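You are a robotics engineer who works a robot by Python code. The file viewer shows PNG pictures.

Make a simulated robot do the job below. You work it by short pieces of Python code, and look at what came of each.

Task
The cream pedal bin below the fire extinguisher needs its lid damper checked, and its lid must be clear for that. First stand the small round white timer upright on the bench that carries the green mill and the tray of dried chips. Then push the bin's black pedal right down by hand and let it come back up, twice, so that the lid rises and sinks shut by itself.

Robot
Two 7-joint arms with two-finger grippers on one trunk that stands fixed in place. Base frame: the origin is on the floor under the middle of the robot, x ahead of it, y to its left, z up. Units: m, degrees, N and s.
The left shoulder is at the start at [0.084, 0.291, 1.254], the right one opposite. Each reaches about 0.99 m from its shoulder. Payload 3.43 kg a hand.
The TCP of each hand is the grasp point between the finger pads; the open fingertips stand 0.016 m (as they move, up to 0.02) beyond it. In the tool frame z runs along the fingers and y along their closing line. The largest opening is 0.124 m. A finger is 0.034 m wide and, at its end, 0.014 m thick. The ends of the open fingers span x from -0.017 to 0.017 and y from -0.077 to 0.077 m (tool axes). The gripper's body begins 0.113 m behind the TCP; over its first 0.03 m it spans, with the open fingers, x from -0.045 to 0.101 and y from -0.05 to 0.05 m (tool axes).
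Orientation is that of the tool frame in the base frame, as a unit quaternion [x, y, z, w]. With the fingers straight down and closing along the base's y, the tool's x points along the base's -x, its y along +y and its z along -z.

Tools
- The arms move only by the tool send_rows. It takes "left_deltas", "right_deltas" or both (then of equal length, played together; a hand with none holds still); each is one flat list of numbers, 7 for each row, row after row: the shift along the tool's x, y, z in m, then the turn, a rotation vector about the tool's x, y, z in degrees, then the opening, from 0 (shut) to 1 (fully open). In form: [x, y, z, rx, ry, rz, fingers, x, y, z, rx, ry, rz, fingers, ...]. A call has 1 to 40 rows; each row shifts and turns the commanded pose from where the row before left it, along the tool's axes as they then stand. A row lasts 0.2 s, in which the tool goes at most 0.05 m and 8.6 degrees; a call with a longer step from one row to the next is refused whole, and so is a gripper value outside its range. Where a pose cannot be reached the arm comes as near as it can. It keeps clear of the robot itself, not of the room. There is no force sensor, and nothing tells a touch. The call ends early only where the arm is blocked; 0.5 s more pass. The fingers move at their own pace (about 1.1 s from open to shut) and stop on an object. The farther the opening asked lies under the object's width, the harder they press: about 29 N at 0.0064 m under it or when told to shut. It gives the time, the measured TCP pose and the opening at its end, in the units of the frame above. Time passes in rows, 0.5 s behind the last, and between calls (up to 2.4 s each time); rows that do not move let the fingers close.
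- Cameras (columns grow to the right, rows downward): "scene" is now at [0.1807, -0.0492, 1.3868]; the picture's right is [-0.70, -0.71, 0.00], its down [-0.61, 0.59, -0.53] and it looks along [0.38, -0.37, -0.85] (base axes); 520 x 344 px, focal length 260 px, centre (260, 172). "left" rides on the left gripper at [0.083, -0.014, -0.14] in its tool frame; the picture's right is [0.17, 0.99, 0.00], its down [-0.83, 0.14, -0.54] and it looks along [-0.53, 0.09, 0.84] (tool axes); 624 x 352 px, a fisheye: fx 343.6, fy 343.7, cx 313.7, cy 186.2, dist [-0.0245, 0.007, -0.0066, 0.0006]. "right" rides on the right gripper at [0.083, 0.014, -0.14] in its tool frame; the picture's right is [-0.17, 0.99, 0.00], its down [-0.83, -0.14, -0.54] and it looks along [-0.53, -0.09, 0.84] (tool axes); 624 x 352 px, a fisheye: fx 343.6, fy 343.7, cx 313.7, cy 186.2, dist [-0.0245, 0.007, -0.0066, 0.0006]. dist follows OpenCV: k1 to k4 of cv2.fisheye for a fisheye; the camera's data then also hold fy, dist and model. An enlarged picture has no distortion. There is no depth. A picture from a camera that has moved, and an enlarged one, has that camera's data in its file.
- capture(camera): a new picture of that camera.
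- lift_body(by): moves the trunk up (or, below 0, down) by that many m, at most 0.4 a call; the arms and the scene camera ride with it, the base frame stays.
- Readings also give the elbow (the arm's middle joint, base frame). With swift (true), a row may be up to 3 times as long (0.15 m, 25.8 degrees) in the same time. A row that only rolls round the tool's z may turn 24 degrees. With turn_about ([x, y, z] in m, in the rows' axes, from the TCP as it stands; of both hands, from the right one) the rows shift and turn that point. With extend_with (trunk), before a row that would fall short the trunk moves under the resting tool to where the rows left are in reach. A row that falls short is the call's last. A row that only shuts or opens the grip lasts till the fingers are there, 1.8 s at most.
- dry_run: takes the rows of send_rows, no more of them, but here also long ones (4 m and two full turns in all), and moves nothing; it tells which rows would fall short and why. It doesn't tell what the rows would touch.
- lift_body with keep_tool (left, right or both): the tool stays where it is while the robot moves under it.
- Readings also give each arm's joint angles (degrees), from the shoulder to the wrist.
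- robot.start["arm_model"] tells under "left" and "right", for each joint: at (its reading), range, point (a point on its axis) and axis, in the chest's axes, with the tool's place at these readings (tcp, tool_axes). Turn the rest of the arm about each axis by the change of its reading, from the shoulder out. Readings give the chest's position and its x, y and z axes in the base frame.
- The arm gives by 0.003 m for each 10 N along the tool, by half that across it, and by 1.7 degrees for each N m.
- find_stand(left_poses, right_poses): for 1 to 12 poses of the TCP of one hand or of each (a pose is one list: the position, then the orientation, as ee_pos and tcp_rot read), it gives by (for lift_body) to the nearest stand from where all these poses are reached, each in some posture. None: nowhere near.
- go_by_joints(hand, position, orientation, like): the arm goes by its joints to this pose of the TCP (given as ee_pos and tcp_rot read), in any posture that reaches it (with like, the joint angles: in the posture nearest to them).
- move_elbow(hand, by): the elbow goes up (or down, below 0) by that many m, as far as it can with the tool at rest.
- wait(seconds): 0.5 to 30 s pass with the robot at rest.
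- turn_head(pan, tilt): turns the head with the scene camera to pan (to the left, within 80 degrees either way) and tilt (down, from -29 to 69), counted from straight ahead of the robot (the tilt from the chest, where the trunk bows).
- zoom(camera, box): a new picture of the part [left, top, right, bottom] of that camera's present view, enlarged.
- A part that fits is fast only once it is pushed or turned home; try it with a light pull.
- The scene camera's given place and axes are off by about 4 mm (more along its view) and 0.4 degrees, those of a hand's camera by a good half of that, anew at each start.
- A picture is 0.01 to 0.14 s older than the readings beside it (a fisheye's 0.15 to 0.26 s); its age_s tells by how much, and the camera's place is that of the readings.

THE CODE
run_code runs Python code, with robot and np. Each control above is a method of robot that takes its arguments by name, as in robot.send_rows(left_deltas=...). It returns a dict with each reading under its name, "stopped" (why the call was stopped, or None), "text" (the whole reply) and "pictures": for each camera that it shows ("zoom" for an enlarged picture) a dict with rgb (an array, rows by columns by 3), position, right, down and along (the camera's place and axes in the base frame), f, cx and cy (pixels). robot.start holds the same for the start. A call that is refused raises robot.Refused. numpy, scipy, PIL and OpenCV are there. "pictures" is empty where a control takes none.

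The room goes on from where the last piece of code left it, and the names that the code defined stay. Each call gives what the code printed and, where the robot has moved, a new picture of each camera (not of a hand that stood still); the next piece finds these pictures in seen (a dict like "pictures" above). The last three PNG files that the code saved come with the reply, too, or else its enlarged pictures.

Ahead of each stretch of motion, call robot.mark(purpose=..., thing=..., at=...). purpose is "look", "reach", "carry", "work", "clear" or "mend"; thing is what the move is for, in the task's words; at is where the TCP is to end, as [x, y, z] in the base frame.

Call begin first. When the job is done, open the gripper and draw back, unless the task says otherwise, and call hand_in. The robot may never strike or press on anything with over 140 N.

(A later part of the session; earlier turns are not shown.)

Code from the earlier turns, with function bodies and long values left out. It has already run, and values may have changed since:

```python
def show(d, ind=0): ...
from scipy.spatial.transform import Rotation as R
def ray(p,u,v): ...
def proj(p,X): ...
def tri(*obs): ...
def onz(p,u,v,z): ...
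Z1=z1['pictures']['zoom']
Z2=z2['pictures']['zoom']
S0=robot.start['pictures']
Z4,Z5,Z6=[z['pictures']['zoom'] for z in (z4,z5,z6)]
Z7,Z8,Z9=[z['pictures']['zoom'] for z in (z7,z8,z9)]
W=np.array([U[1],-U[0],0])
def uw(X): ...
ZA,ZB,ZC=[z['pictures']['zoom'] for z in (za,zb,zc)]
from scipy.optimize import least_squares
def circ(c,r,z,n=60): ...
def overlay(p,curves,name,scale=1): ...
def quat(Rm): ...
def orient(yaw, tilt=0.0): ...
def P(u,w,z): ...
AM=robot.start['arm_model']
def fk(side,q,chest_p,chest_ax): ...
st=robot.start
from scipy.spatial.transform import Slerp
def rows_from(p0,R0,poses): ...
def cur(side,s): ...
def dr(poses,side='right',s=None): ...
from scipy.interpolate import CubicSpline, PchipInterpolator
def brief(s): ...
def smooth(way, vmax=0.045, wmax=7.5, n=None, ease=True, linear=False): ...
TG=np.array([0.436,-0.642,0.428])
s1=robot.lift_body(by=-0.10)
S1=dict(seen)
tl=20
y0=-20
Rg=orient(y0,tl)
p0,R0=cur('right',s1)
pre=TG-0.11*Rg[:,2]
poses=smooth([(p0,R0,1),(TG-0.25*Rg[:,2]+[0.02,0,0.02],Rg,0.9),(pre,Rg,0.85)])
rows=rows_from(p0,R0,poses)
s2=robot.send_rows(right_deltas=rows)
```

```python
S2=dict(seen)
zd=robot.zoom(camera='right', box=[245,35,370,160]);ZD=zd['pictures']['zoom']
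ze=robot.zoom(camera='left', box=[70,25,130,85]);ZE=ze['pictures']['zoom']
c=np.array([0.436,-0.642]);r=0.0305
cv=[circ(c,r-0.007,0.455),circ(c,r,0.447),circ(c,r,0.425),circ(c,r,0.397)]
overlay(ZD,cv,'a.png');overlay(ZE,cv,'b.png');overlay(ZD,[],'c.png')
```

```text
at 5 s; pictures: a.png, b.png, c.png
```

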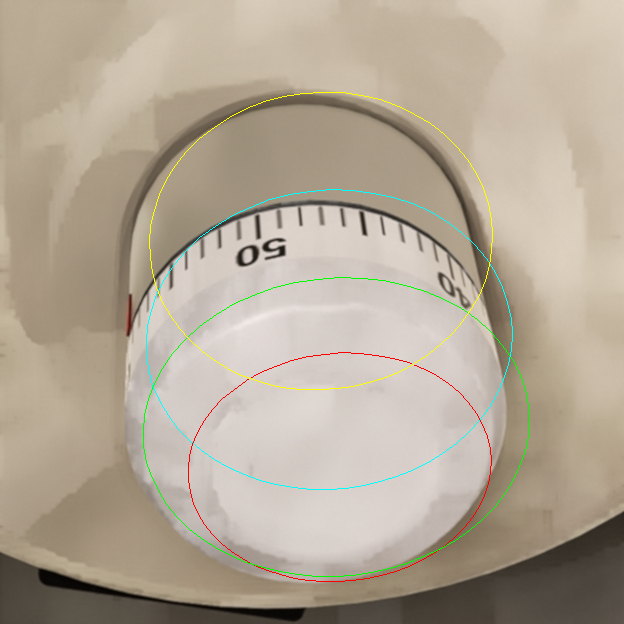

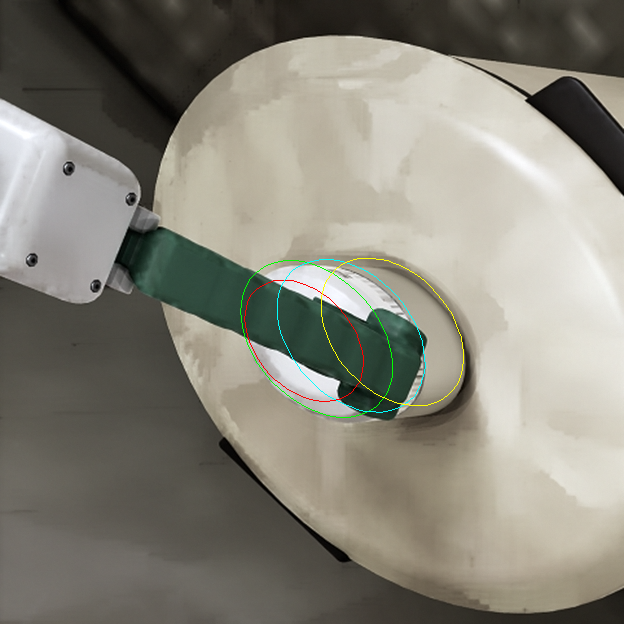

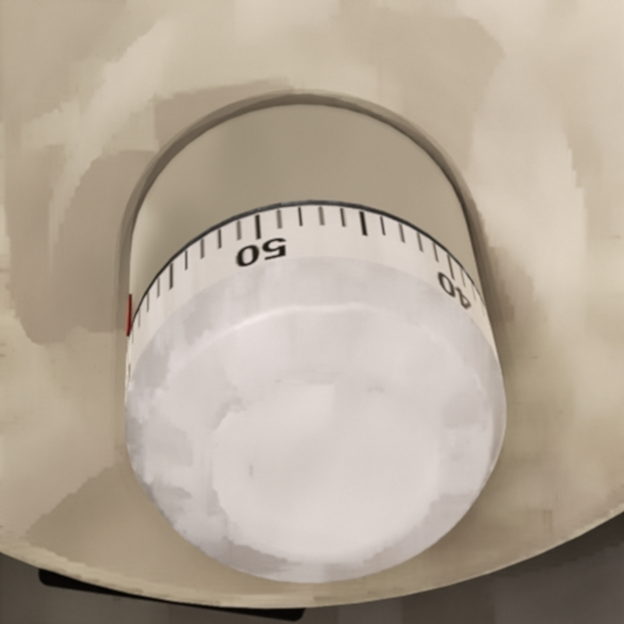

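```python
base_pts=[(ZD,305,103),(ZD,220,128),(ZD,160,182),(ZD,400,130),(ZD,455,187),(ZA,454,355),(ZA,440,300),(ZA,400,258),(ZA,440,395),(ZB,255,242),(ZB,222,228),(ZB,290,235),(ZE,465,355),(ZE,450,310),(ZE,450,392)]
seam_pts=[(ZD,310,201),(ZD,220,225),(ZD,160,279),(ZD,400,220),(ZD,460,263),(ZA,412,360),(ZA,398,305),(ZA,360,262),(ZA,400,400),(ZB,265,219),(ZB,230,204),(ZB,300,211)]
def res(x):
    cx,cy,r,zb,zs=x;o=[]
    for pts,z in((base_pts,zb),(seam_pts,zs)):
        for p,u,v in pts:
            X=onz(p,u,v,z);o.append((np.hypot(X[0]-cx,X[1]-cy)-r)*(3 if p is ZD else 1))
    return o
f=least_squares(res,[0.436,-0.642,0.0305,0.397,0.425]);print(f.x,np.round(f.fun,4))
print('hinge',tri((ZD,40,576),(Z1,168,460),(Z2,178,354)),tri((ZD,303,617),(Z1,258,520),(Z2,242,416)))
c=f.x[:2];r=f.x[2]
cv=[circ(c,r-0.008,0.455),circ(c,r,0.442),circ(c,r,f.x[4]),circ(c,r,f.x[3])]
overlay(ZD,cv,'a.png');overlay(Z1,cv,'b.png')
```

```text
[ 0.4395 -0.6467  0.0295  0.3883  0.4172] [-0.0009 -0.0016  0.001  -0.0018 -0.0001 -0.0007  0.0003  0.0002 -0.0003
  0.0032  0.0032  0.0023  0.0007  0.0018 -0.0012 -0.0012 -0.0007  0.0003
 -0.0019  0.0002 -0.0014  0.0001  0.0009 -0.0009  0.0046  0.0041  0.0031]
hinge (array([ 0.5028, -0.7578,  0.3619]), [0.0012, 0.0015, 0.0019]) (array([ 0.5504, -0.7097,  0.3622]), [0.0012, 0.0016, 0.0016])
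at 5 s; pictures: a.png, b.png
```

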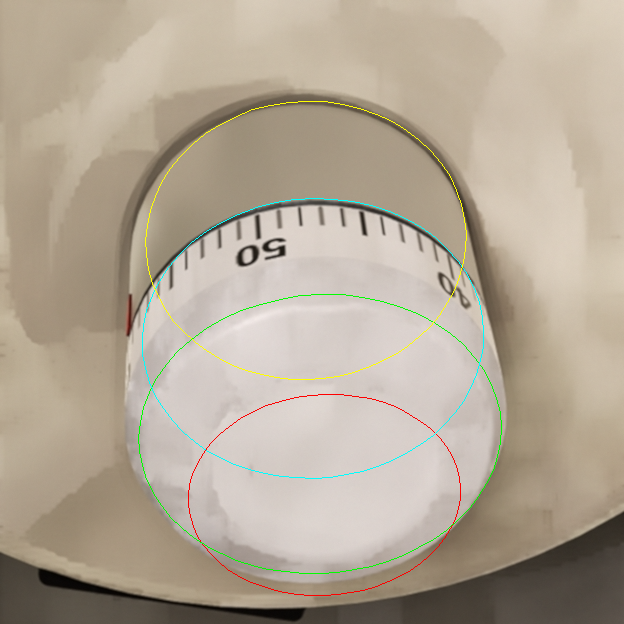

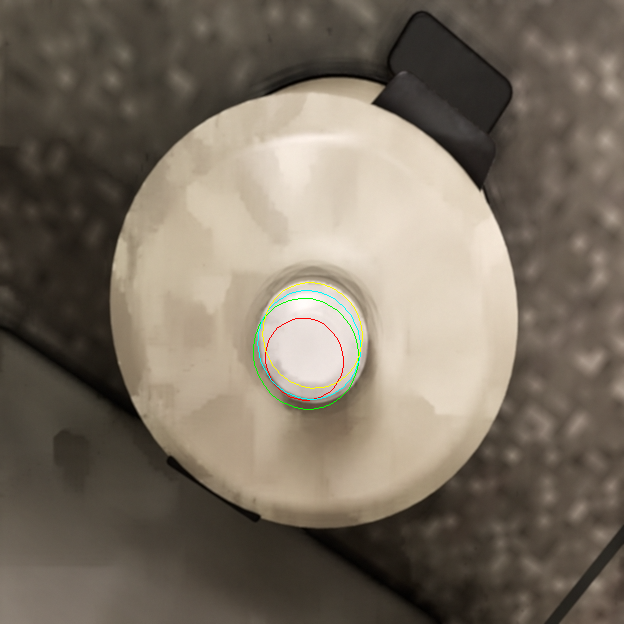

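```python
TG=np.array([0.4372,-0.6452,0.4245])
robot.mark(purpose='reach',thing='small round white timer',at=TG.tolist())
p0,R0=cur('right',s2)
poses=smooth([(p0,R0,0.85),(TG,Rg,0.75)],vmax=0.03)
poses.append((TG,Rg,0.0))
rows=rows_from(p0,R0,poses)
s3=robot.send_rows(right_deltas=rows);brief(s3)
```

```text
clock: 7.7
left_ee_pos: [0.3637, -0.0536, 1.1369]
left_tcp_rot: [-0.001, 0.999, -0.002, -0.032]
left_width: 0.124
left_joint angles: [169.7, -2.9, -82.3, 99.3, -83.7, 48.0, -161.4]
left_elbow: [0.3714, 0.2387, 1.4301]
right_ee_pos: [0.4373, -0.6437, 0.4238]
right_tcp_rot: [0.171, 0.97, -0.028, 0.17]
right_width: 0.0616
right_joint angles: [48.9, 60.1, -63.4, 66.2, -16.7, -13.5, 97.5]
right_elbow: [0.1661, -0.6111, 0.9516]
right joints allow a turn about the tool's z of: [190.0, -310.0]
trunk travel left (down, up): [-0.31, 0.281]
chest position: [0.0822, 0.0005, 1.1693]
chest axes: [[0.8169, 0.0, -0.5767], [0.0, 1.0, 0.0], [0.5767, 0.0, 0.8169]]
head pan, tilt: [-44.4, 58.1]
at 8 s; pictures: scene, right
```

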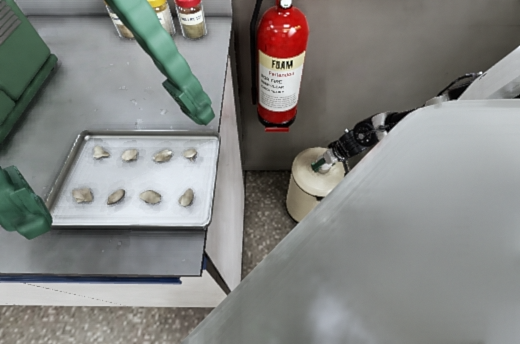

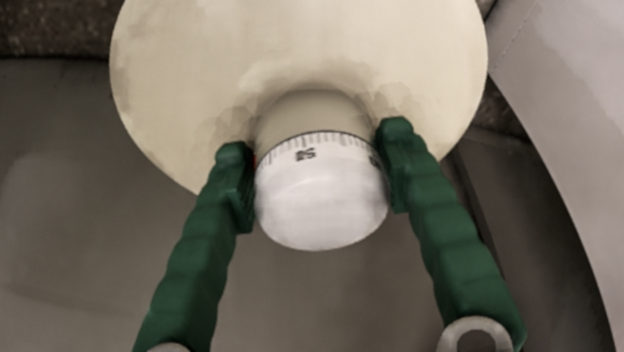

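```python
S3=dict(seen)
zf=robot.zoom(camera='right', box=[225,70,415,260]);ZF=zf['pictures']['zoom']
c=np.array([0.4375,-0.6445]);r=0.0315
cv=[circ(c,r-0.008,0.452),circ(c,r,0.441),circ(c,r,0.421),circ(c,r,0.392)]
overlay(ZF,cv,'a.png');overlay(ZD,cv,'b.png');overlay(ZF,[],'c.png')
```

```text
at 8 s; pictures: a.png, b.png, c.png
```

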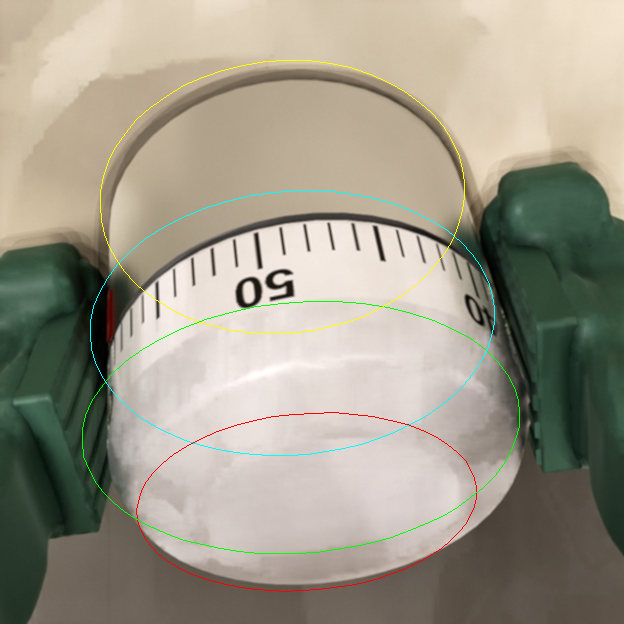

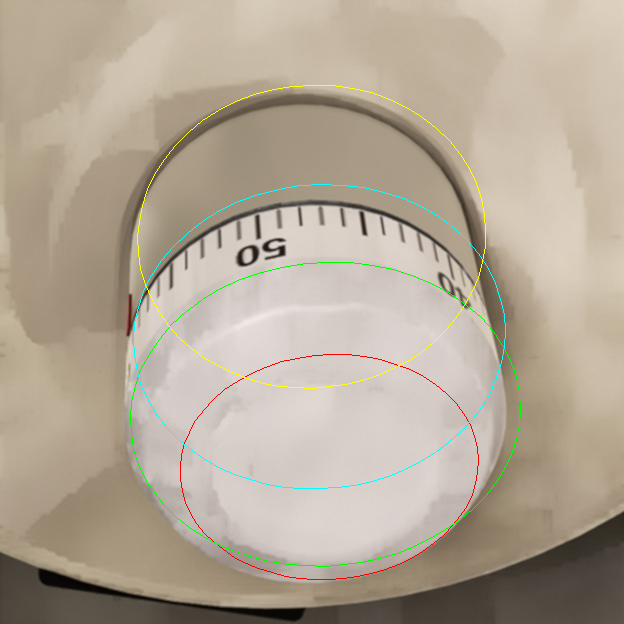

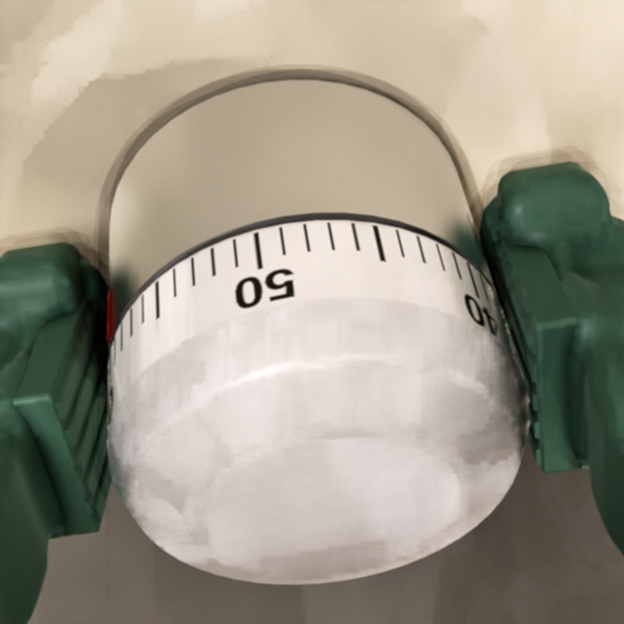

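```python
print([uw(onz(Z4,a,b,0.882)) for a,b in [(269,227),(313,231),(290,252),(341,269),(298,290),(250,175),(280,130),(395,132),(154,172),(200,305)]])
y1=15;Rp=orient(y1,tl);B=P(0.32,0.67,0.915)
robot.mark(purpose='carry',thing='small round white timer',at=B.tolist())
p0,R0=cur('right',s3)
way=[(p0,R0,0),(TG+[-0.002,0.003,0.07],Rg,0),(P(-0.07,0.68,0.72),orient(-6,tl),0),(P(0.03,0.66,0.94),orient(8,tl),0),(P(0.15,0.66,0.995),orient(13,tl),0),(P(0.28,0.668,0.985),Rp,0),(B+[0,0,0.04],Rp,0)]
poses=smooth(way,vmax=0.042)
rows=rows_from(p0,R0,poses)
t=robot.dry_run(right_deltas=rows)['text'];print(len(poses),t)
for p,_,_ in poses: print(uw(p))
if t.startswith('every'):
    s4=robot.send_rows(right_deltas=rows);brief(s4)
```

```text
[array([0.4366, 0.6534, 0.882 ]), array([0.3764, 0.6472, 0.882 ]), array([0.3976, 0.6101, 0.882 ]), array([0.3264, 0.583 , 0.882 ]), array([0.3724, 0.549 , 0.882 ]), array([0.4916, 0.7546, 0.882 ]), array([0.4753, 0.8571, 0.882 ]), array([0.2977, 0.8553, 0.882 ]), array([0.6318, 0.7586, 0.882 ]), array([0.4845, 0.5244, 0.882 ])]
23 every row is in reach
[-0.1408  0.765   0.4407]
[-0.141   0.7638  0.4739]
[-0.14    0.761   0.5136]
[-0.1332  0.7518  0.5518]
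[-0.1215  0.7376  0.589 ]
[-0.107   0.7206  0.6257]
[-0.0915  0.7031  0.6621]
[-0.077   0.6873  0.6988]
[-0.065   0.6756  0.7365]
[-0.0523  0.6685  0.7774]
[-0.0376  0.6649  0.8197]
[-0.0209  0.6634  0.8608]
[-0.0018  0.6626  0.8981]
[0.0197 0.6612 0.9291]
[0.0459 0.6587 0.9532]
[0.0826 0.6583 0.9759]
[0.1243 0.6592 0.9917]
[0.1649 0.6606 0.9949]
[0.2073 0.6631 0.9931]
[0.2495 0.6661 0.9894]
[0.2875 0.6684 0.9826]
[0.3106 0.6696 0.9645]
[0.32  0.67  0.955]
clock: 15.4
left_ee_pos: [0.3638, -0.0536, 1.1369]
left_tcp_rot: [-0.001, 1.0, -0.002, -0.031]
left_width: 0.124
left_joint angles: [169.9, -2.9, -82.2, 99.1, -83.8, 48.1, -161.6]
left_elbow: [0.3727, 0.2404, 1.43]
right_ee_pos: [0.6935, -0.2503, 0.9536]
right_tcp_rot: [-0.132, 0.976, 0.021, 0.172]
right_width: 0.0616
right_joint angles: [145.9, 36.1, -104.3, 96.6, -72.1, 2.0, 135.8]
right_elbow: [0.411, -0.4922, 1.2663]
right joints allow a turn about the tool's z of: [40.0, -320.0]
trunk travel left (down, up): [-0.31, 0.281]
chest position: [0.0842, 0.0001, 1.1697]
chest axes: [[0.8164, 0.0001, -0.5775], [-0.0001, 1.0, 0.0001], [0.5775, 0.0, 0.8164]]
head pan, tilt: [-44.4, 58.1]
at 15 s; pictures: scene, right
```

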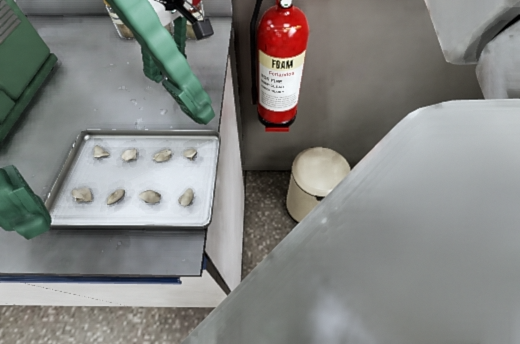

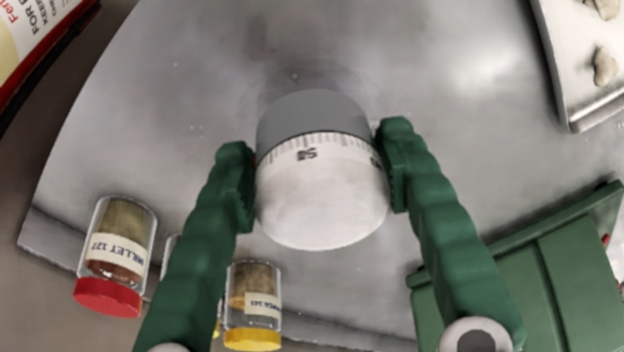

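```python
S4=dict(seen)
zg=robot.zoom(camera='right', box=[0,0,260,260]);ZG=zg['pictures']['zoom']
zh=robot.zoom(camera='right', box=[470,0,624,200]);ZH=zh['pictures']['zoom']
print(uw(S4['right']['position']))
for z in (0.87,0.88,0.89):
  print(z,[uw(onz(p,a,b,z)) for p,a,b in [(Z7,20,510),(Z8,380,128),(Z8,80,352),(S4['right'],138,0),(S4['right'],85,83),(S4['right'],31,204)]])
```

```text
[0.2155 0.5898 1.0565]
0.87 [array([0.2162, 0.6612, 0.87  ]), array([0.2171, 0.6598, 0.87  ]), array([0.2173, 0.9597, 0.87  ]), array([0.2052, 0.6985, 0.87  ]), array([0.2075, 0.7788, 0.87  ]), array([0.2123, 1.0044, 0.87  ])]
0.88 [array([0.2053, 0.6597, 0.88  ]), array([0.2061, 0.6583, 0.88  ]), array([0.2063, 0.9499, 0.88  ]), array([0.2057, 0.6927, 0.88  ]), array([0.208 , 0.7687, 0.88  ]), array([0.2125, 0.9822, 0.88  ])]
0.89 [array([0.1943, 0.6582, 0.89  ]), array([0.1951, 0.6568, 0.89  ]), array([0.1953, 0.9401, 0.89  ]), array([0.2063, 0.6868, 0.89  ]), array([0.2084, 0.7585, 0.89  ]), array([0.2126, 0.9599, 0.89  ])]
at 15 s; pictures: 105_zoom.png, 106_zoom.png
```

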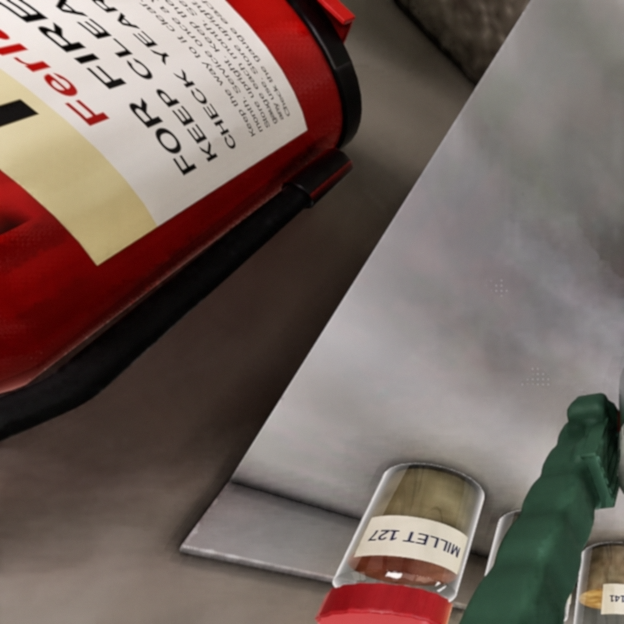

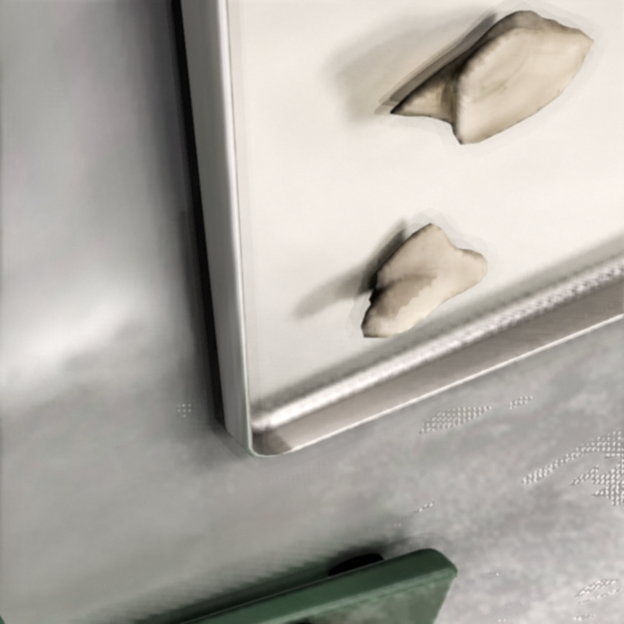

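```python
print(tri((ZH,390,113),(Z7,510,430)))
print(tri((ZG,230,481),(Z8,78,352),(Z4,460,90)),tri((ZG,230,481),(Z8,78,352)))
print(tri((ZG,180,550),(Z8,58,432),(Z4,459,58)))
for z in (0.875,0.88,0.885):
  print(z,[uw(onz(p,a,b,z)) for p,a,b in [(Z7,20,510),(Z7,270,323),(Z8,545,3),(Z8,380,128),(Z8,80,352),(ZG,530,0),(ZG,400,205),(ZG,230,481)]])
print('bin lid now')
zi=robot.zoom(camera='left', box=[60,0,200,110]);ZI=zi['pictures']['zoom']
```

```text
(array([ 0.589 , -0.0852,  0.8882]), [0.001, 0.001])
(array([ 0.818 , -0.5337,  0.8874]), [0.0087, 0.0086, 0.0031]) (array([ 0.8201, -0.5328,  0.8857]), [0.0084, 0.0084])
(array([ 0.8454, -0.5584,  0.9264]), [0.0051, 0.0016, 0.0063])
0.875 [array([0.2108, 0.6605, 0.875 ]), array([0.2105, 0.5138, 0.875 ]), array([0.2103, 0.5461, 0.875 ]), array([0.2116, 0.659 , 0.875 ]), array([0.2118, 0.9548, 0.875 ]), array([0.2051, 0.6292, 0.875 ]), array([0.2065, 0.7157, 0.875 ]), array([0.2133, 0.9982, 0.875 ])]
0.88 [array([0.2053, 0.6597, 0.88  ]), array([0.2051, 0.5151, 0.88  ]), array([0.2048, 0.5469, 0.88  ]), array([0.2061, 0.6583, 0.88  ]), array([0.2063, 0.9499, 0.88  ]), array([0.2054, 0.6281, 0.88  ]), array([0.2067, 0.7123, 0.88  ]), array([0.2133, 0.9869, 0.88  ])]
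0.885 [array([0.1998, 0.659 , 0.885 ]), array([0.1996, 0.5164, 0.885 ]), array([0.1993, 0.5478, 0.885 ]), array([0.2006, 0.6575, 0.885 ]), array([0.2008, 0.945 , 0.885 ]), array([0.2057, 0.627 , 0.885 ]), array([0.207 , 0.7088, 0.885 ]), array([0.2134, 0.9757, 0.885 ])]
bin lid now
at 15 s; pictures: 107_zoom.png
```

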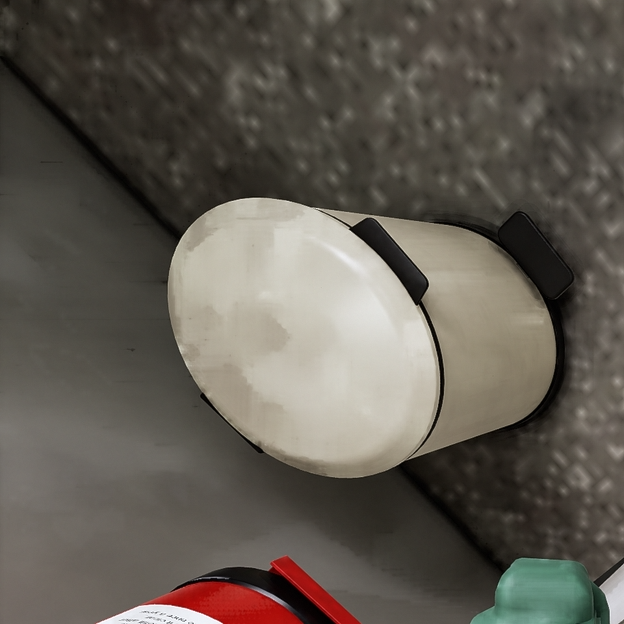

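```python
p0,R0=cur('right',s4)
Bp=np.array([p0[0],p0[1],0.9125])
robot.mark(purpose='carry',thing='small round white timer',at=Bp.tolist())
zs=[0.940,0.927,0.919,0.915,0.9125]
poses=[(np.array([p0[0],p0[1],z]),R0,0) for z in zs]
s5=robot.send_rows(right_deltas=rows_from(p0,R0,poses));brief(s5)
zj=robot.zoom(camera='right', box=[225,70,415,260]);ZJ=zj['pictures']['zoom']
```

```text
clock: 16.6
left_ee_pos: [0.3622, -0.0539, 1.1359]
left_tcp_rot: [-0.001, 1.0, -0.002, -0.031]
left_width: 0.124
left_joint angles: [168.6, -2.8, -82.5, 99.9, -83.2, 47.1, -160.8]
left_elbow: [0.3725, 0.2383, 1.435]
right_ee_pos: [0.6937, -0.2494, 0.9163]
right_tcp_rot: [-0.131, 0.976, 0.022, 0.174]
right_width: 0.0616
right_joint angles: [140.9, 36.6, -105.0, 96.7, -68.9, -2.2, 134.9]
right_elbow: [0.4155, -0.4963, 1.2456]
right joints allow a turn about the tool's z of: [40.0, -320.0]
trunk travel left (down, up): [-0.31, 0.281]
chest position: [0.0817, 0.0, 1.1767]
chest axes: [[0.8203, 0.0, -0.5719], [0.0, 1.0, 0.0], [0.5719, 0.0, 0.8203]]
head pan, tilt: [-44.4, 58.1]
at 17 s; pictures: scene, right, 109_zoom.png
```

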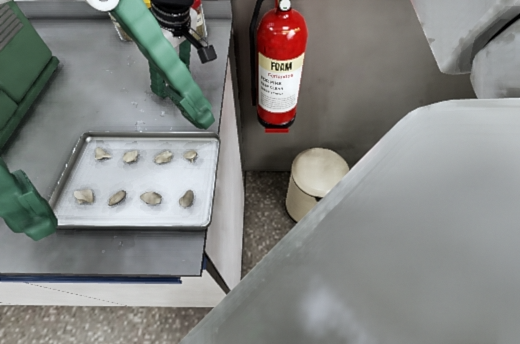

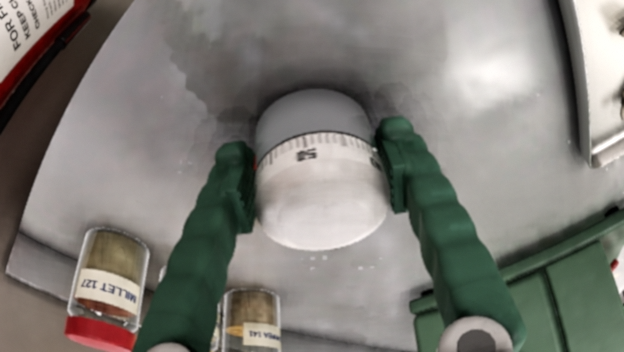

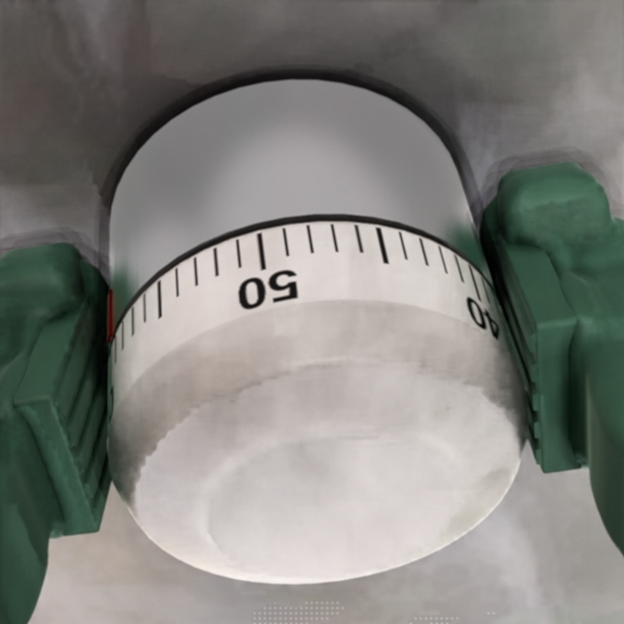

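```python
p0,R0=cur('right',s5);pl,Rl=cur('left',s5)
YP=-45.4
for tp in (22,25):
  Rq=orient(YP,tp)
  wayR=[(p0,R0,0.8),(p0-0.085*R0[:,2],R0,0.8),(P(0.13,0.63,1.0),orient(10,20),0.6),(P(0.0,0.60,0.90),orient(0,20),0.3),(P(-0.09,0.57,0.70),orient(-22,22),0),(P(-0.14,0.55,0.47),Rq,0)]
  poses=smooth(wayR)
  print(tp,len(poses),robot.dry_run(right_deltas=rows_from(p0,R0,poses))['text'])
for tgt in ([0.33,0.27,1.03],[0.33,0.27,0.95],[0.30,0.30,0.90],[0.30,0.22,0.98]):
  for Rt in (orient(0,0),orient(0,-15),orient(20,0)):
    print(tgt,dr([(np.array([0.35,0.14,1.07]),Rl,1),(np.array(tgt),Rt,1)],'left',s5)[:170])
for tp in (20,25):
  print(robot.find_stand(right_poses=[list(P(-0.14,0.615,0.03))+quat(orient(YP,tp))])['text'])
```

```text
22 23 right hand would fall short: row 10, 11, 12, 13, 14, 15 (row 10: joint 1, 4 at its end (1 is at the shoulder); short by 0.008 m and 0.0 degrees; another posture of the arm reaches the last pose; with extend_with the robot looks for a place from which the rows are in reach)
25 23 right hand would fall short: row 10, 11, 12, 13, 14, 15 (row 10: joint 1, 4 at its end (1 is at the shoulder); short by 0.008 m and 0.0 degrees; another posture of the arm reaches the last pose; with extend_with the robot looks for a place from which the rows are in reach)
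[0.33, 0.27, 1.03] left hand would fall short: row 2 (row 2: joint 1, 4 at its end (1 is at the shoulder); short by 0.07 m and 2.0 degrees; the last pose is in reach with the trunk moved by
[0.33, 0.27, 1.03] left hand would fall short: row 2 (row 2: joint 5, 7 at its end (1 is at the shoulder); short by 0.011 m and 1.0 degrees; the last pose is in reach with the trunk moved b
[0.33, 0.27, 1.03] left hand would fall short: row 2 (row 2: joint 1, 4 at its end (1 is at the shoulder); short by 0.073 m and 11.0 degrees; the last pose is in reach with the trunk moved 
[0.33, 0.27, 0.95] left hand would fall short: row 2 (row 2: joint 1, 4 at its end (1 is at the shoulder); short by 0.116 m and 3.0 degrees; the last pose is in reach with the trunk moved b
[0.33, 0.27, 0.95] every row is in reach
[0.33, 0.27, 0.95] left hand would fall short: row 2 (row 2: joint 1, 4 at its end (1 is at the shoulder); short by 0.118 m and 13.0 degrees; the last pose is in reach with the trunk moved 
[0.3, 0.3, 0.9] left hand would fall short: row 2 (row 2: joint 1, 4 at its end (1 is at the shoulder); short by 0.18 m and 3.0 degrees; the last pose is in reach with the trunk moved by
[0.3, 0.3, 0.9] left hand would fall short: row 2 (row 2: joint 1, 4 at its end (1 is at the shoulder); short by 0.154 m and 7.0 degrees; the last pose is in reach with the trunk moved b
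[0.3, 0.3, 0.9] left hand would fall short: row 2 (row 2: joint 1, 4 at its end (1 is at the shoulder); short by 0.183 m and 15.0 degrees; the last pose is in reach with the trunk moved 
[0.3, 0.22, 0.98] left hand would fall short: row 2 (row 2: joint 1, 4 at its end (1 is at the shoulder); short by 0.083 m and 2.0 degrees; the last pose is in reach with the trunk moved b
[0.3, 0.22, 0.98] left hand would fall short: row 2 (row 2: joint 1, 4 at its end (1 is at the shoulder); short by 0.038 m and 3.0 degrees; the last pose is in reach with the trunk moved b
[0.3, 0.22, 0.98] left hand would fall short: row 2 (row 2: joint 4 at its end (1 is at the shoulder); short by 0.085 m and 13.0 degrees; the last pose is in reach with the trunk moved by 
by: -0.3
by: -0.3
at 17 s; pictures: scene
```

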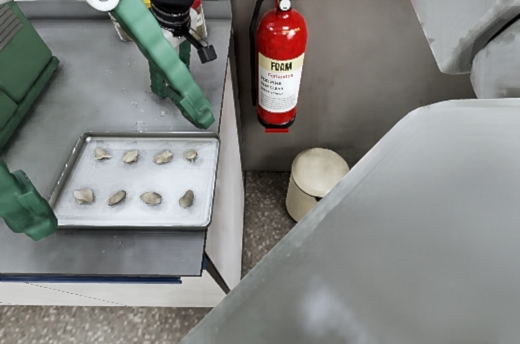

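```python
Rq=orient(YP,24)
wayR=[(p0,R0,0.8),(p0-0.07*R0[:,2]+[0.015,0,0],R0,0.8),(P(0.15,0.67,0.985),orient(13,20),0.6),(P(0.02,0.665,0.92),orient(5,20),0.3),(P(-0.08,0.63,0.72),orient(-16,21),0),(P(-0.14,0.55,0.48),Rq,0)]
poses=smooth(wayR)
print(len(poses),robot.dry_run(right_deltas=rows_from(p0,R0,poses))['text'])
for mid in ([0.42,0.12,1.08],[0.47,0.15,1.08]):
 for tgt in ([0.48,0.36,1.03],[0.46,0.34,0.95],[0.50,0.42,1.0]):
  for Rt in (orient(0,0),orient(15,0),orient(15,15)):
    print(mid,tgt,dr([(np.array(mid),Rl,1),(np.array(tgt),Rt,1)],'left',s5)[:140])
```

```text
23 every row is in reach
[0.42, 0.12, 1.08] [0.48, 0.36, 1.03] left hand would fall short: row 2 (row 2: joint 1, 7 at its end (1 is at the shoulder); short by 0.209 m and 3.0 degrees; another posture of
[0.42, 0.12, 1.08] [0.48, 0.36, 1.03] left hand would fall short: row 2 (row 2: joint 1, 7 at its end (1 is at the shoulder); short by 0.17 m and 10.0 degrees; another posture of
[0.42, 0.12, 1.08] [0.48, 0.36, 1.03] left hand would fall short: row 2 (row 2: joint 1, 5, 7 at its end (1 is at the shoulder); short by 0.086 m and 8.0 degrees; the last pose i
[0.42, 0.12, 1.08] [0.46, 0.34, 0.95] left hand would fall short: row 2 (row 2: joint 1, 7 at its end (1 is at the shoulder); short by 0.183 m and 2.0 degrees; another posture of
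[0.42, 0.12, 1.08] [0.46, 0.34, 0.95] left hand would fall short: row 2 (row 2: joint 1, 7 at its end (1 is at the shoulder); short by 0.099 m and 5.0 degrees; the last pose is i
[0.42, 0.12, 1.08] [0.46, 0.34, 0.95] every row is in reach
[0.42, 0.12, 1.08] [0.5, 0.42, 1.0] left hand would fall short: row 2 (row 2: joint 1, 7 at its end (1 is at the shoulder); short by 0.274 m and 4.0 degrees; another posture of
[0.42, 0.12, 1.08] [0.5, 0.42, 1.0] left hand would fall short: row 2 (row 2: joint 1, 7 at its end (1 is at the shoulder); short by 0.249 m and 12.0 degrees; another posture o
[0.42, 0.12, 1.08] [0.5, 0.42, 1.0] left hand would fall short: row 2 (row 2: joint 1, 7 at its end (1 is at the shoulder); short by 0.207 m and 15.0 degrees; another posture o
[0.47, 0.15, 1.08] [0.48, 0.36, 1.03] left hand would fall short: row 1, 2 (row 1: joint 1, 7 at its end (1 is at the shoulder); short by 0.06 m and 0.0 degrees; another posture 
[0.47, 0.15, 1.08] [0.48, 0.36, 1.03] left hand would fall short: row 1, 2 (row 1: joint 1, 7 at its end (1 is at the shoulder); short by 0.06 m and 0.0 degrees; another posture 
[0.47, 0.15, 1.08] [0.48, 0.36, 1.03] left hand would fall short: row 1, 2 (row 1: joint 1, 7 at its end (1 is at the shoulder); short by 0.06 m and 0.0 degrees; the last pose is
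[0.47, 0.15, 1.08] [0.46, 0.34, 0.95] left hand would fall short: row 1, 2 (row 1: joint 1, 7 at its end (1 is at the shoulder); short by 0.06 m and 0.0 degrees; another posture 
[0.47, 0.15, 1.08] [0.46, 0.34, 0.95] left hand would fall short: row 1, 2 (row 1: joint 1, 7 at its end (1 is at the shoulder); short by 0.06 m and 0.0 degrees; the last pose is
[0.47, 0.15, 1.08] [0.46, 0.34, 0.95] left hand would fall short: row 1, 2 (row 1: joint 1, 7 at its end (1 is at the shoulder); short by 0.06 m and 0.0 degrees; another posture 
[0.47, 0.15, 1.08] [0.5, 0.42, 1.0] left hand would fall short: row 1, 2 (row 1: joint 1, 7 at its end (1 is at the shoulder); short by 0.06 m and 0.0 degrees; another posture 
[0.47, 0.15, 1.08] [0.5, 0.42, 1.0] left hand would fall short: row 1, 2 (row 1: joint 1, 7 at its end (1 is at the shoulder); short by 0.06 m and 0.0 degrees; another posture 
[0.47, 0.15, 1.08] [0.5, 0.42, 1.0] left hand would fall short: row 1, 2 (row 1: joint 1, 7 at its end (1 is at the shoulder); short by 0.06 m and 0.0 degrees; another posture
at 17 s; pictures: scene
```

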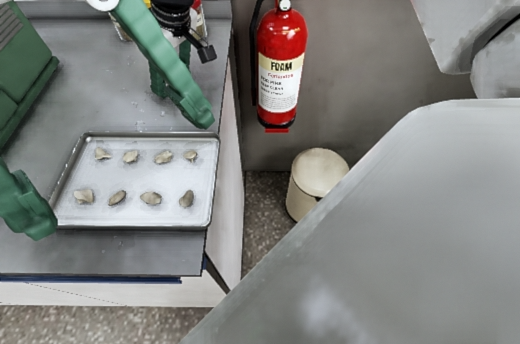

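```python
from scipy.optimize import minimize
ql=np.array(s5['left_joint angles']);rngL=np.array(AM['left']['range'])
cp,ca=s5['chest position'],s5['chest axes']
def cost(q):
    p,Rm,pts=fk('left',q,cp,ca)
    c=1e-4*np.sum((q-ql)**2)
    c+=1e-2*np.sum(np.maximum(0,rngL[:,0]+22-q)**2+np.maximum(0,q-rngL[:,1]+22)**2)
    c+=400*max(0,p@W-0.02)**2+400*max(0,0.28-p[1])**2+400*max(0,0.30-p[0])**2
    for a in (0.2,0.4,0.6,0.8):
        pa=fk('left',ql+a*(q-ql),cp,ca)[0]
        if pa@W>0.12: c+=400*max(0,1.02-pa[2])**2
    return c
o=minimize(cost,ql+[-25,25,0,0,20,0,20],method='BFGS');qg=o.x;print(qg,o.fun)
wayL=[]
for a in np.linspace(0,1,6):
    p,Rm,pts=fk('left',ql+a*(qg-ql),cp,ca);print(p,uw(p),Rm[:,2],pts[3],pts[5]);wayL.append((p,Rm,1))
wayL[0]=(pl,Rl,1)
posesL=smooth(wayL,n=len(poses))
print(len(posesL),robot.dry_run(left_deltas=rows_from(pl,Rl,posesL))['text'])
```

```text
[ 148.2204   58.371  -125.4208  122.0574  -63.3138   57.8843 -150.107 ] 0.7509334015827666
[ 0.3619 -0.0536  1.1364] [0.2201 0.2922 1.1364] [-0.0651 -0.0061 -0.9979] [0.3719 0.2404 1.4328] [ 0.3779 -0.0521  1.3808]
[0.4092 0.0213 1.1092] [0.3063 0.2722 1.1092] [-0.1827 -0.045  -0.9821] [0.3949 0.3224 1.4103] [0.454  0.0323 1.3499]
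[0.4285 0.1004 1.067 ] [0.3756 0.2294 1.067 ] [-0.3225 -0.1054 -0.9407] [0.4017 0.4037 1.3756] [0.5076 0.1262 1.2975]
[0.4167 0.1745 1.0171] [0.4192 0.1683 1.0171] [-0.4685 -0.1966 -0.8613] [0.3902 0.4803 1.3323] [0.5315 0.2226 1.2281]
[0.3754 0.2347 0.9688] [0.4321 0.0964 0.9688] [-0.5975 -0.3202 -0.7351] [0.3598 0.5486 1.2846] [0.5218 0.3132 1.1489]
[0.3114 0.2745 0.9312] [0.4144 0.0232 0.9312] [-0.6828 -0.4691 -0.5601] [0.3112 0.6049 1.2369] [0.4787 0.3894 1.0684]
23 every row is in reach
at 17 s; pictures: scene
```

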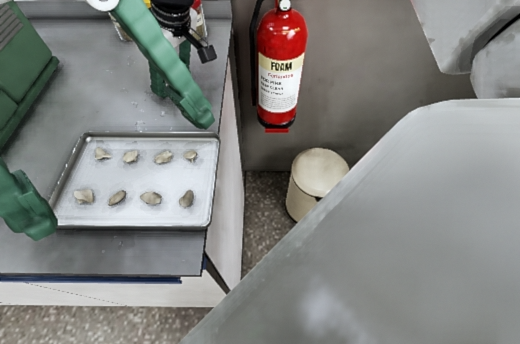

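```python
def cost(q):
    p,Rm,pts=fk('left',q,cp,ca)
    c=0.5e-4*np.sum((q-ql)**2)
    c+=1e-2*np.sum(np.maximum(0,rngL[:,0]+20-q)**2+np.maximum(0,q-rngL[:,1]+20)**2)
    c+=400*max(0,p@W-0.03)**2+400*max(0,pts[5]@W-0.06)**2+400*max(0,0.30-p[1])**2+400*max(0,0.33-p[0])**2+100*max(0,0.93+Rm[2,2])**2
    for a in (0.2,0.4,0.6,0.8):
        pa=fk('left',ql+a*(q-ql),cp,ca)[0]
        if pa@W>0.12: c+=400*max(0,0.99-pa[2])**2
    return c
for x0 in (ql+[-25,25,0,0,20,0,20],ql+[-50,60,0,0,20,-30,20],qg):
    o=minimize(cost,x0,method='BFGS');q=o.x;print(q,o.fun)
    for a in np.linspace(0,1,6):
        p,Rm,pts=fk('left',ql+a*(q-ql),cp,ca);print('  ',p,uw(p),Rm[:,2],pts[3],pts[5])
```

```text
[ 143.4716   82.3312 -118.9509  114.5427  -64.3038   11.5928 -141.7711] 0.5710105608101568
   [ 0.3619 -0.0536  1.1364] [0.2201 0.2922 1.1364] [-0.0651 -0.0061 -0.9979] [0.3719 0.2404 1.4328] [ 0.3779 -0.0521  1.3808]
   [0.4678 0.0264 1.1254] [0.3517 0.3096 1.1254] [-0.0276 -0.159  -0.9869] [0.3953 0.3544 1.4034] [0.4746 0.0653 1.3672]
   [0.5413 0.1343 1.0801] [0.4797 0.2844 1.0801] [ 0.0183 -0.2597 -0.9655] [0.3879 0.4634 1.3534] [0.5368 0.1979 1.3167]
   [0.5682 0.2542 1.0054] [0.5831 0.2179 1.0054] [ 0.0599 -0.3147 -0.9473] [0.3471 0.5575 1.2921] [0.5535 0.3313 1.2375]
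   [0.5418 0.3678 0.9127] [0.644  0.1184 0.9127] [ 0.0873 -0.3353 -0.938 ] [0.275  0.6281 1.2296] [0.5204 0.45   1.1425]
   [0.4642 0.4583 0.817 ] [ 0.6523 -0.0004  0.817 ] [ 0.0951 -0.3344 -0.9376] [0.1781 0.6686 1.1757] [0.4409 0.5402 1.0467]
[ 149.6614   62.6289 -127.0189   71.7035  -64.2601   29.872  -152.0438] 0.4086021130312567
   [ 0.3619 -0.0536  1.1364] [0.2201 0.2922 1.1364] [-0.0651 -0.0061 -0.9979] [0.3719 0.2404 1.4328] [ 0.3779 -0.0521  1.3808]
   [ 0.4812 -0.0006  1.145 ] [0.3423 0.3382 1.145 ] [-0.0605 -0.1875 -0.9804] [0.3934 0.3281 1.4113] [0.4961 0.0454 1.3852]
   [0.5898 0.0995 1.1254] [0.4898 0.3432 1.1254] [-0.0019 -0.3179 -0.9481] [0.3969 0.4146 1.3763] [0.5903 0.1774 1.3577]
   [0.6646 0.2406 1.0729] [0.6422 0.2953 1.0729] [ 0.0847 -0.3772 -0.9222] [0.3804 0.4953 1.3316] [0.6439 0.333  1.2988]
   [0.684  0.4079 0.9898] [0.7734 0.1898 0.9898] [ 0.1628 -0.3621 -0.9178] [0.3435 0.5654 1.2816] [0.6441 0.4966 1.2147]
   [0.6322 0.5796 0.8868] [0.8571 0.0311 0.8868] [ 0.1947 -0.2874 -0.9378] [0.2875 0.6209 1.2314] [0.5845 0.6501 1.1166]
[ 149.6595   62.6249 -127.0189   71.6959  -64.2601   29.8715 -152.0438] 0.4086021087679475
   [ 0.3619 -0.0536  1.1364] [0.2201 0.2922 1.1364] [-0.0651 -0.0061 -0.9979] [0.3719 0.2404 1.4328] [ 0.3779 -0.0521  1.3808]
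   [ 0.4812 -0.0006  1.145 ] [0.3423 0.3383 1.145 ] [-0.0605 -0.1875 -0.9804] [0.3934 0.3281 1.4113] [0.4961 0.0454 1.3852]
   [0.5898 0.0995 1.1254] [0.4898 0.3432 1.1254] [-0.0019 -0.3179 -0.9481] [0.3969 0.4146 1.3763] [0.5903 0.1774 1.3577]
   [0.6647 0.2406 1.0729] [0.6422 0.2953 1.0729] [ 0.0847 -0.3772 -0.9222] [0.3804 0.4953 1.3316] [0.6439 0.333  1.2988]
   [0.684  0.4079 0.9898] [0.7734 0.1898 0.9898] [ 0.1628 -0.362  -0.9178] [0.3436 0.5654 1.2816] [0.6441 0.4966 1.2147]
   [0.6322 0.5797 0.8868] [0.8572 0.0311 0.8868] [ 0.1947 -0.2874 -0.9378] [0.2875 0.6209 1.2314] [0.5845 0.6501 1.1166]
at 17 s; pictures: none, as the robot has not moved
```

```python
qg=np.array([143.47,82.33,-118.95,114.54,-64.30,11.59,-141.77])
Rg_l=fk('left',qg,cp,ca)[1]
def Rmix(A,B,a): return Slerp([0,1],R.from_matrix(np.array([A,B])))(a).as_matrix()
wayL=[(pl,Rl,1),(np.array([0.43,0.12,1.07]),Rmix(Rl,Rg_l,0.45),1),(np.array([0.455,0.28,0.97]),Rmix(Rl,Rg_l,0.8),1),(np.array([0.44,0.41,0.85]),Rg_l,1)]
posesR=smooth(wayR)
posesL=smooth(wayL,n=len(posesR))
print(len(posesR),len(posesL))
rowsR=rows_from(p0,R0,posesR);rowsL=rows_from(pl,Rl,posesL)
print(robot.dry_run(left_deltas=rowsL,right_deltas=rowsR)['text'])
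for a,b in zip(posesR,posesL): print(uw(a[0]),round(a[2],2),uw(b[0]))
```

```text
23 23
every row is in reach
[0.3181 0.6645 0.9377] 0.8 [0.2281 0.2903 1.1344]
[0.3128 0.6637 0.9743] 0.8 [0.2441 0.2853 1.1307]
[0.2985 0.6631 0.9829] 0.77 [0.2641 0.2784 1.1252]
[0.2623 0.6649 0.984 ] 0.72 [0.2842 0.2708 1.1186]
[0.2136 0.6677 0.9847] 0.67 [0.3041 0.2624 1.1111]
[0.1653 0.6698 0.985 ] 0.62 [0.324  0.2533 1.1028]
[0.1254 0.6701 0.9819] 0.55 [0.3437 0.2435 1.0938]
[0.0853 0.6702 0.9666] 0.46 [0.3632 0.2329 1.0843]
[0.0484 0.6689 0.9438] 0.38 [0.3824 0.2215 1.0743]
[0.0193 0.6648 0.9193] 0.3 [0.4016 0.2093 1.0638]
[-0.0035  0.6596  0.8917] 0.24 [0.4215 0.1964 1.0515]
[-0.0242  0.655   0.858 ] 0.19 [0.442  0.1828 1.0376]
[-0.0428  0.6501  0.8202] 0.14 [0.4624 0.1686 1.0225]
[-0.059   0.6441  0.7805] 0.08 [0.4823 0.1537 1.0063]
[-0.0731  0.6359  0.7413] 0.03 [0.5011 0.1382 0.9895]
[-0.085   0.6251  0.7042] 0.0 [0.5184 0.1222 0.9723]
[-0.0962  0.6138  0.6675] 0.0 [0.5343 0.1057 0.9545]
[-0.107   0.6023  0.6305] 0.0 [0.5494 0.0889 0.9356]
[-0.117   0.5904  0.5933] 0.0 [0.5637 0.0717 0.9156]
[-0.126   0.5778  0.5558] 0.0 [0.5771 0.0539 0.8946]
[-0.1337  0.5645  0.518 ] 0.0 [0.5896 0.0357 0.8727]
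[-0.1383  0.5545  0.4914] 0.0 [0.5978 0.0227 0.8569]
[-0.14  0.55  0.48] 0.0 [0.6012 0.017  0.85  ]
at 17 s; pictures: scene
```

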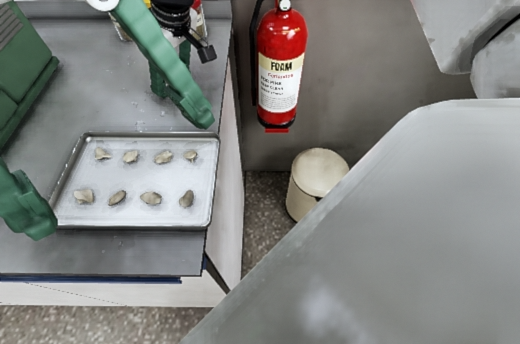

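```python
up=p0+np.array([-0.008,-0.003,0.085])
robot.mark(purpose='clear',thing='small round white timer',at=up.tolist())
poses=[(p0,R0,0.8)]+[(p0+(up-p0)*a,R0,0.8) for a in (0.15,0.45,0.8,1.0)]
rows=rows_from(p0,R0,poses)
t=robot.dry_run(right_deltas=rows)['text'];print(t)
if t.startswith('every'):
    s6=robot.send_rows(right_deltas=rows);brief(s6)
```

```text
every row is in reach
clock: 18.7
left_ee_pos: [0.3629, -0.0535, 1.136]
left_tcp_rot: [-0.001, 0.999, -0.002, -0.032]
left_width: 0.124
left_joint angles: [168.4, -2.8, -82.5, 100.0, -83.1, 47.0, -160.7]
left_elbow: [0.373, 0.2382, 1.4334]
right_ee_pos: [0.6886, -0.2552, 0.9951]
right_tcp_rot: [-0.131, 0.976, 0.023, 0.173]
right_width: 0.0989
right_joint angles: [150.3, 36.4, -105.8, 96.7, -72.7, 5.9, 135.9]
right_elbow: [0.397, -0.495, 1.2978]
right joints allow a turn about the tool's z of: [40.0, -310.0]
trunk travel left (down, up): [-0.316, 0.275]
chest position: [0.0835, -0.0002, 1.179]
chest axes: [[0.8205, 0.0001, -0.5716], [0.0, 1.0, 0.0003], [0.5716, -0.0002, 0.8205]]
head pan, tilt: [-44.4, 58.1]
at 19 s; pictures: scene, right
```

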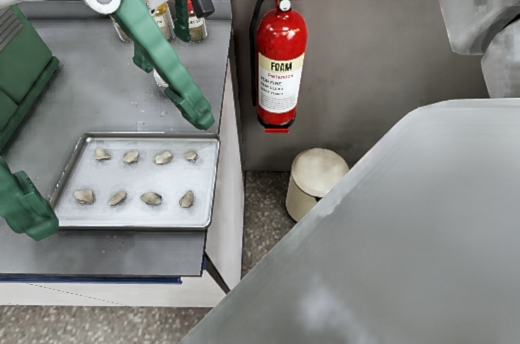

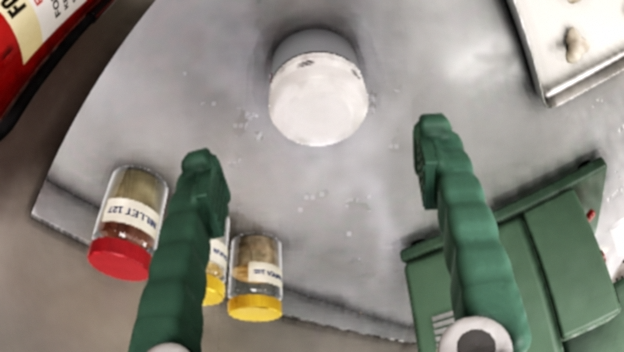

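```python
p0,R0=cur('right',s6);pl,Rl=cur('left',s6)
wayR=[(p0,R0,0.8),(P(0.15,0.67,0.99),orient(13,20),0.6),(P(0.02,0.665,0.92),orient(5,20),0.3),(P(-0.08,0.63,0.72),orient(-16,21),0),(P(-0.14,0.55,0.48),Rq,0)]
wayL[0]=(pl,Rl,1)
posesR=smooth(wayR);posesL=smooth(wayL,n=len(posesR))
rowsR=rows_from(p0,R0,posesR);rowsL=rows_from(pl,Rl,posesL)
t=robot.dry_run(left_deltas=rowsL,right_deltas=rowsR)['text'];print(len(posesR),t)
PED=P(-0.14,0.617,0.078)
if t.startswith('every'):
    robot.mark(purpose='reach',thing="bin's black pedal",at=PED.tolist())
    s7=robot.send_rows(left_deltas=rowsL,right_deltas=rowsR);brief(s7)
```

```text
20 every row is in reach
clock: 23.2
left_ee_pos: [0.4405, 0.4106, 0.8505]
left_tcp_rot: [0.728, -0.662, 0.148, 0.096]
left_width: 0.124
left_joint angles: [138.9, 83.4, -105.5, 125.9, -70.3, 11.0, -130.5]
left_elbow: [0.176, 0.6697, 1.1716]
right_ee_pos: [0.2858, -0.4892, 0.4851]
right_tcp_rot: [0.378, 0.902, -0.082, 0.192]
right_width: 0.0
right_joint angles: [82.9, 61.0, -133.8, 109.2, 5.8, -60.1, 149.3]
right_elbow: [0.2366, -0.6158, 1.0023]
left joints allow a turn about the tool's z of: [40.0, -300.0]
right joints allow a turn about the tool's z of: [140.0, -330.0]
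trunk travel left (down, up): [-0.31, 0.281]
chest position: [0.084, 0.0011, 1.1701]
chest axes: [[0.8173, 0.0, -0.5762], [-0.0001, 1.0, -0.0001], [0.5762, 0.0001, 0.8173]]
head pan, tilt: [-44.4, 58.1]
at 23 s; pictures: scene, right, left
```

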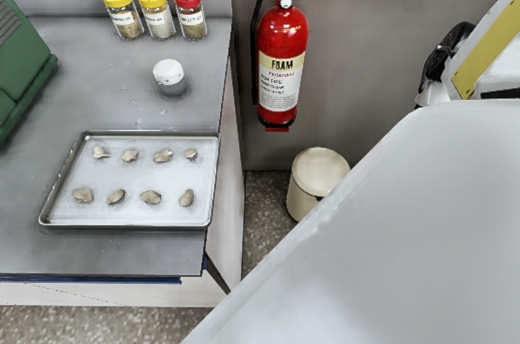

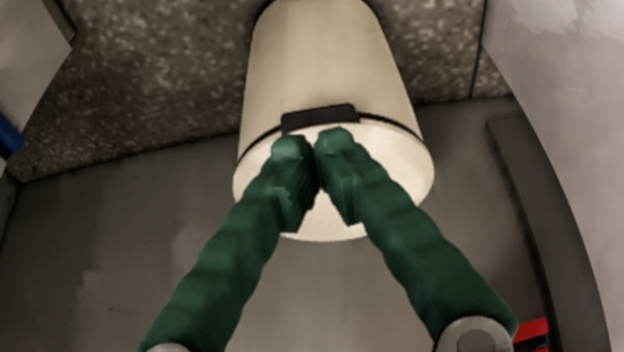

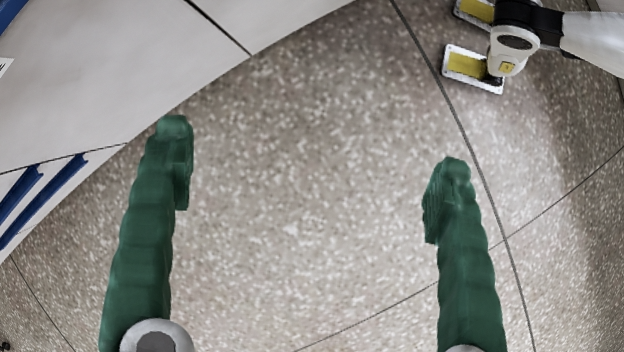

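```python
S7=dict(seen)
pr=S7['right'];plf=S7['left']
print('right cam',uw(pr['position']))
print('cabinet floor pts',[uw(onz(pr,a,b,0)) for a,b in [(72,44),(60,0),(20,182),(5,168),(484,45),(420,106)]])
print('feet',[onz(plf,a,b,0.02) for a,b in [(446,45),(441,75),(502,94),(454,14)]])
print('bench base',[uw(onz(plf,a,b,0.0)) for a,b in [(250,57),(380,0),(130,143)]])
print('left cam',plf['position'],plf['along'],plf['right'])
a=robot.zoom(camera='right', box=[0,0,200,200]);ZK=a['pictures']['zoom']
a=robot.zoom(camera='left', box=[424,0,624,200]);ZL=a['pictures']['zoom']
for s in ('right','left'):
    print(s,[uw(x) for x in fk(s,s7[s+'_joint angles'],s7['chest position'],s7['chest axes'])[2]])
```

```text
right cam [-0.1265  0.4157  0.5791]
cabinet floor pts [array([-0.6371,  0.6262,  0.    ]), array([-0.6035,  0.5207,  0.    ]), array([-1.2637,  0.9957,  0.    ]), array([-1.2616,  0.9062,  0.    ]), array([0.2214, 0.8292, 0.    ]), array([0.0818, 1.0018, 0.    ])]
feet [array([0.1153, 0.0637, 0.02  ]), array([0.1084, 0.1617, 0.02  ]), array([-0.1156,  0.1428,  0.02  ]), array([ 0.1115, -0.0479,  0.02  ])]
bench base [array([0.666 , 0.2823, 0.    ]), array([0.2361, 0.2509, 0.    ]), array([1.1488, 0.2735, 0.    ])]
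left cam [0.4471 0.3819 1.0128] [-0.0562  0.2065 -0.9768] [-0.9659 -0.2588  0.0008]
right [array([-0.0795,  0.2236,  1.1586]), array([-0.1321,  0.2769,  1.1586]), array([-0.1734,  0.3778,  1.121 ]), array([-0.2621,  0.6055,  1.0031]), array([-0.174 ,  0.4858,  0.7696]), array([-0.1387,  0.4475,  0.7086]), array([-0.1389,  0.4699,  0.6583])]
left [array([ 0.2239, -0.0842,  1.1586]), array([ 0.2765, -0.1376,  1.1585]), array([ 0.3662, -0.2101,  1.1617]), array([ 0.5957, -0.3547,  1.1679]), array([ 0.6427, -0.0822,  1.1565]), array([ 0.6442, -0.0584,  1.0798]), array([ 0.6347, -0.0418,  1.0282])]
at 23 s; pictures: 158_zoom.png, 159_zoom.png
```

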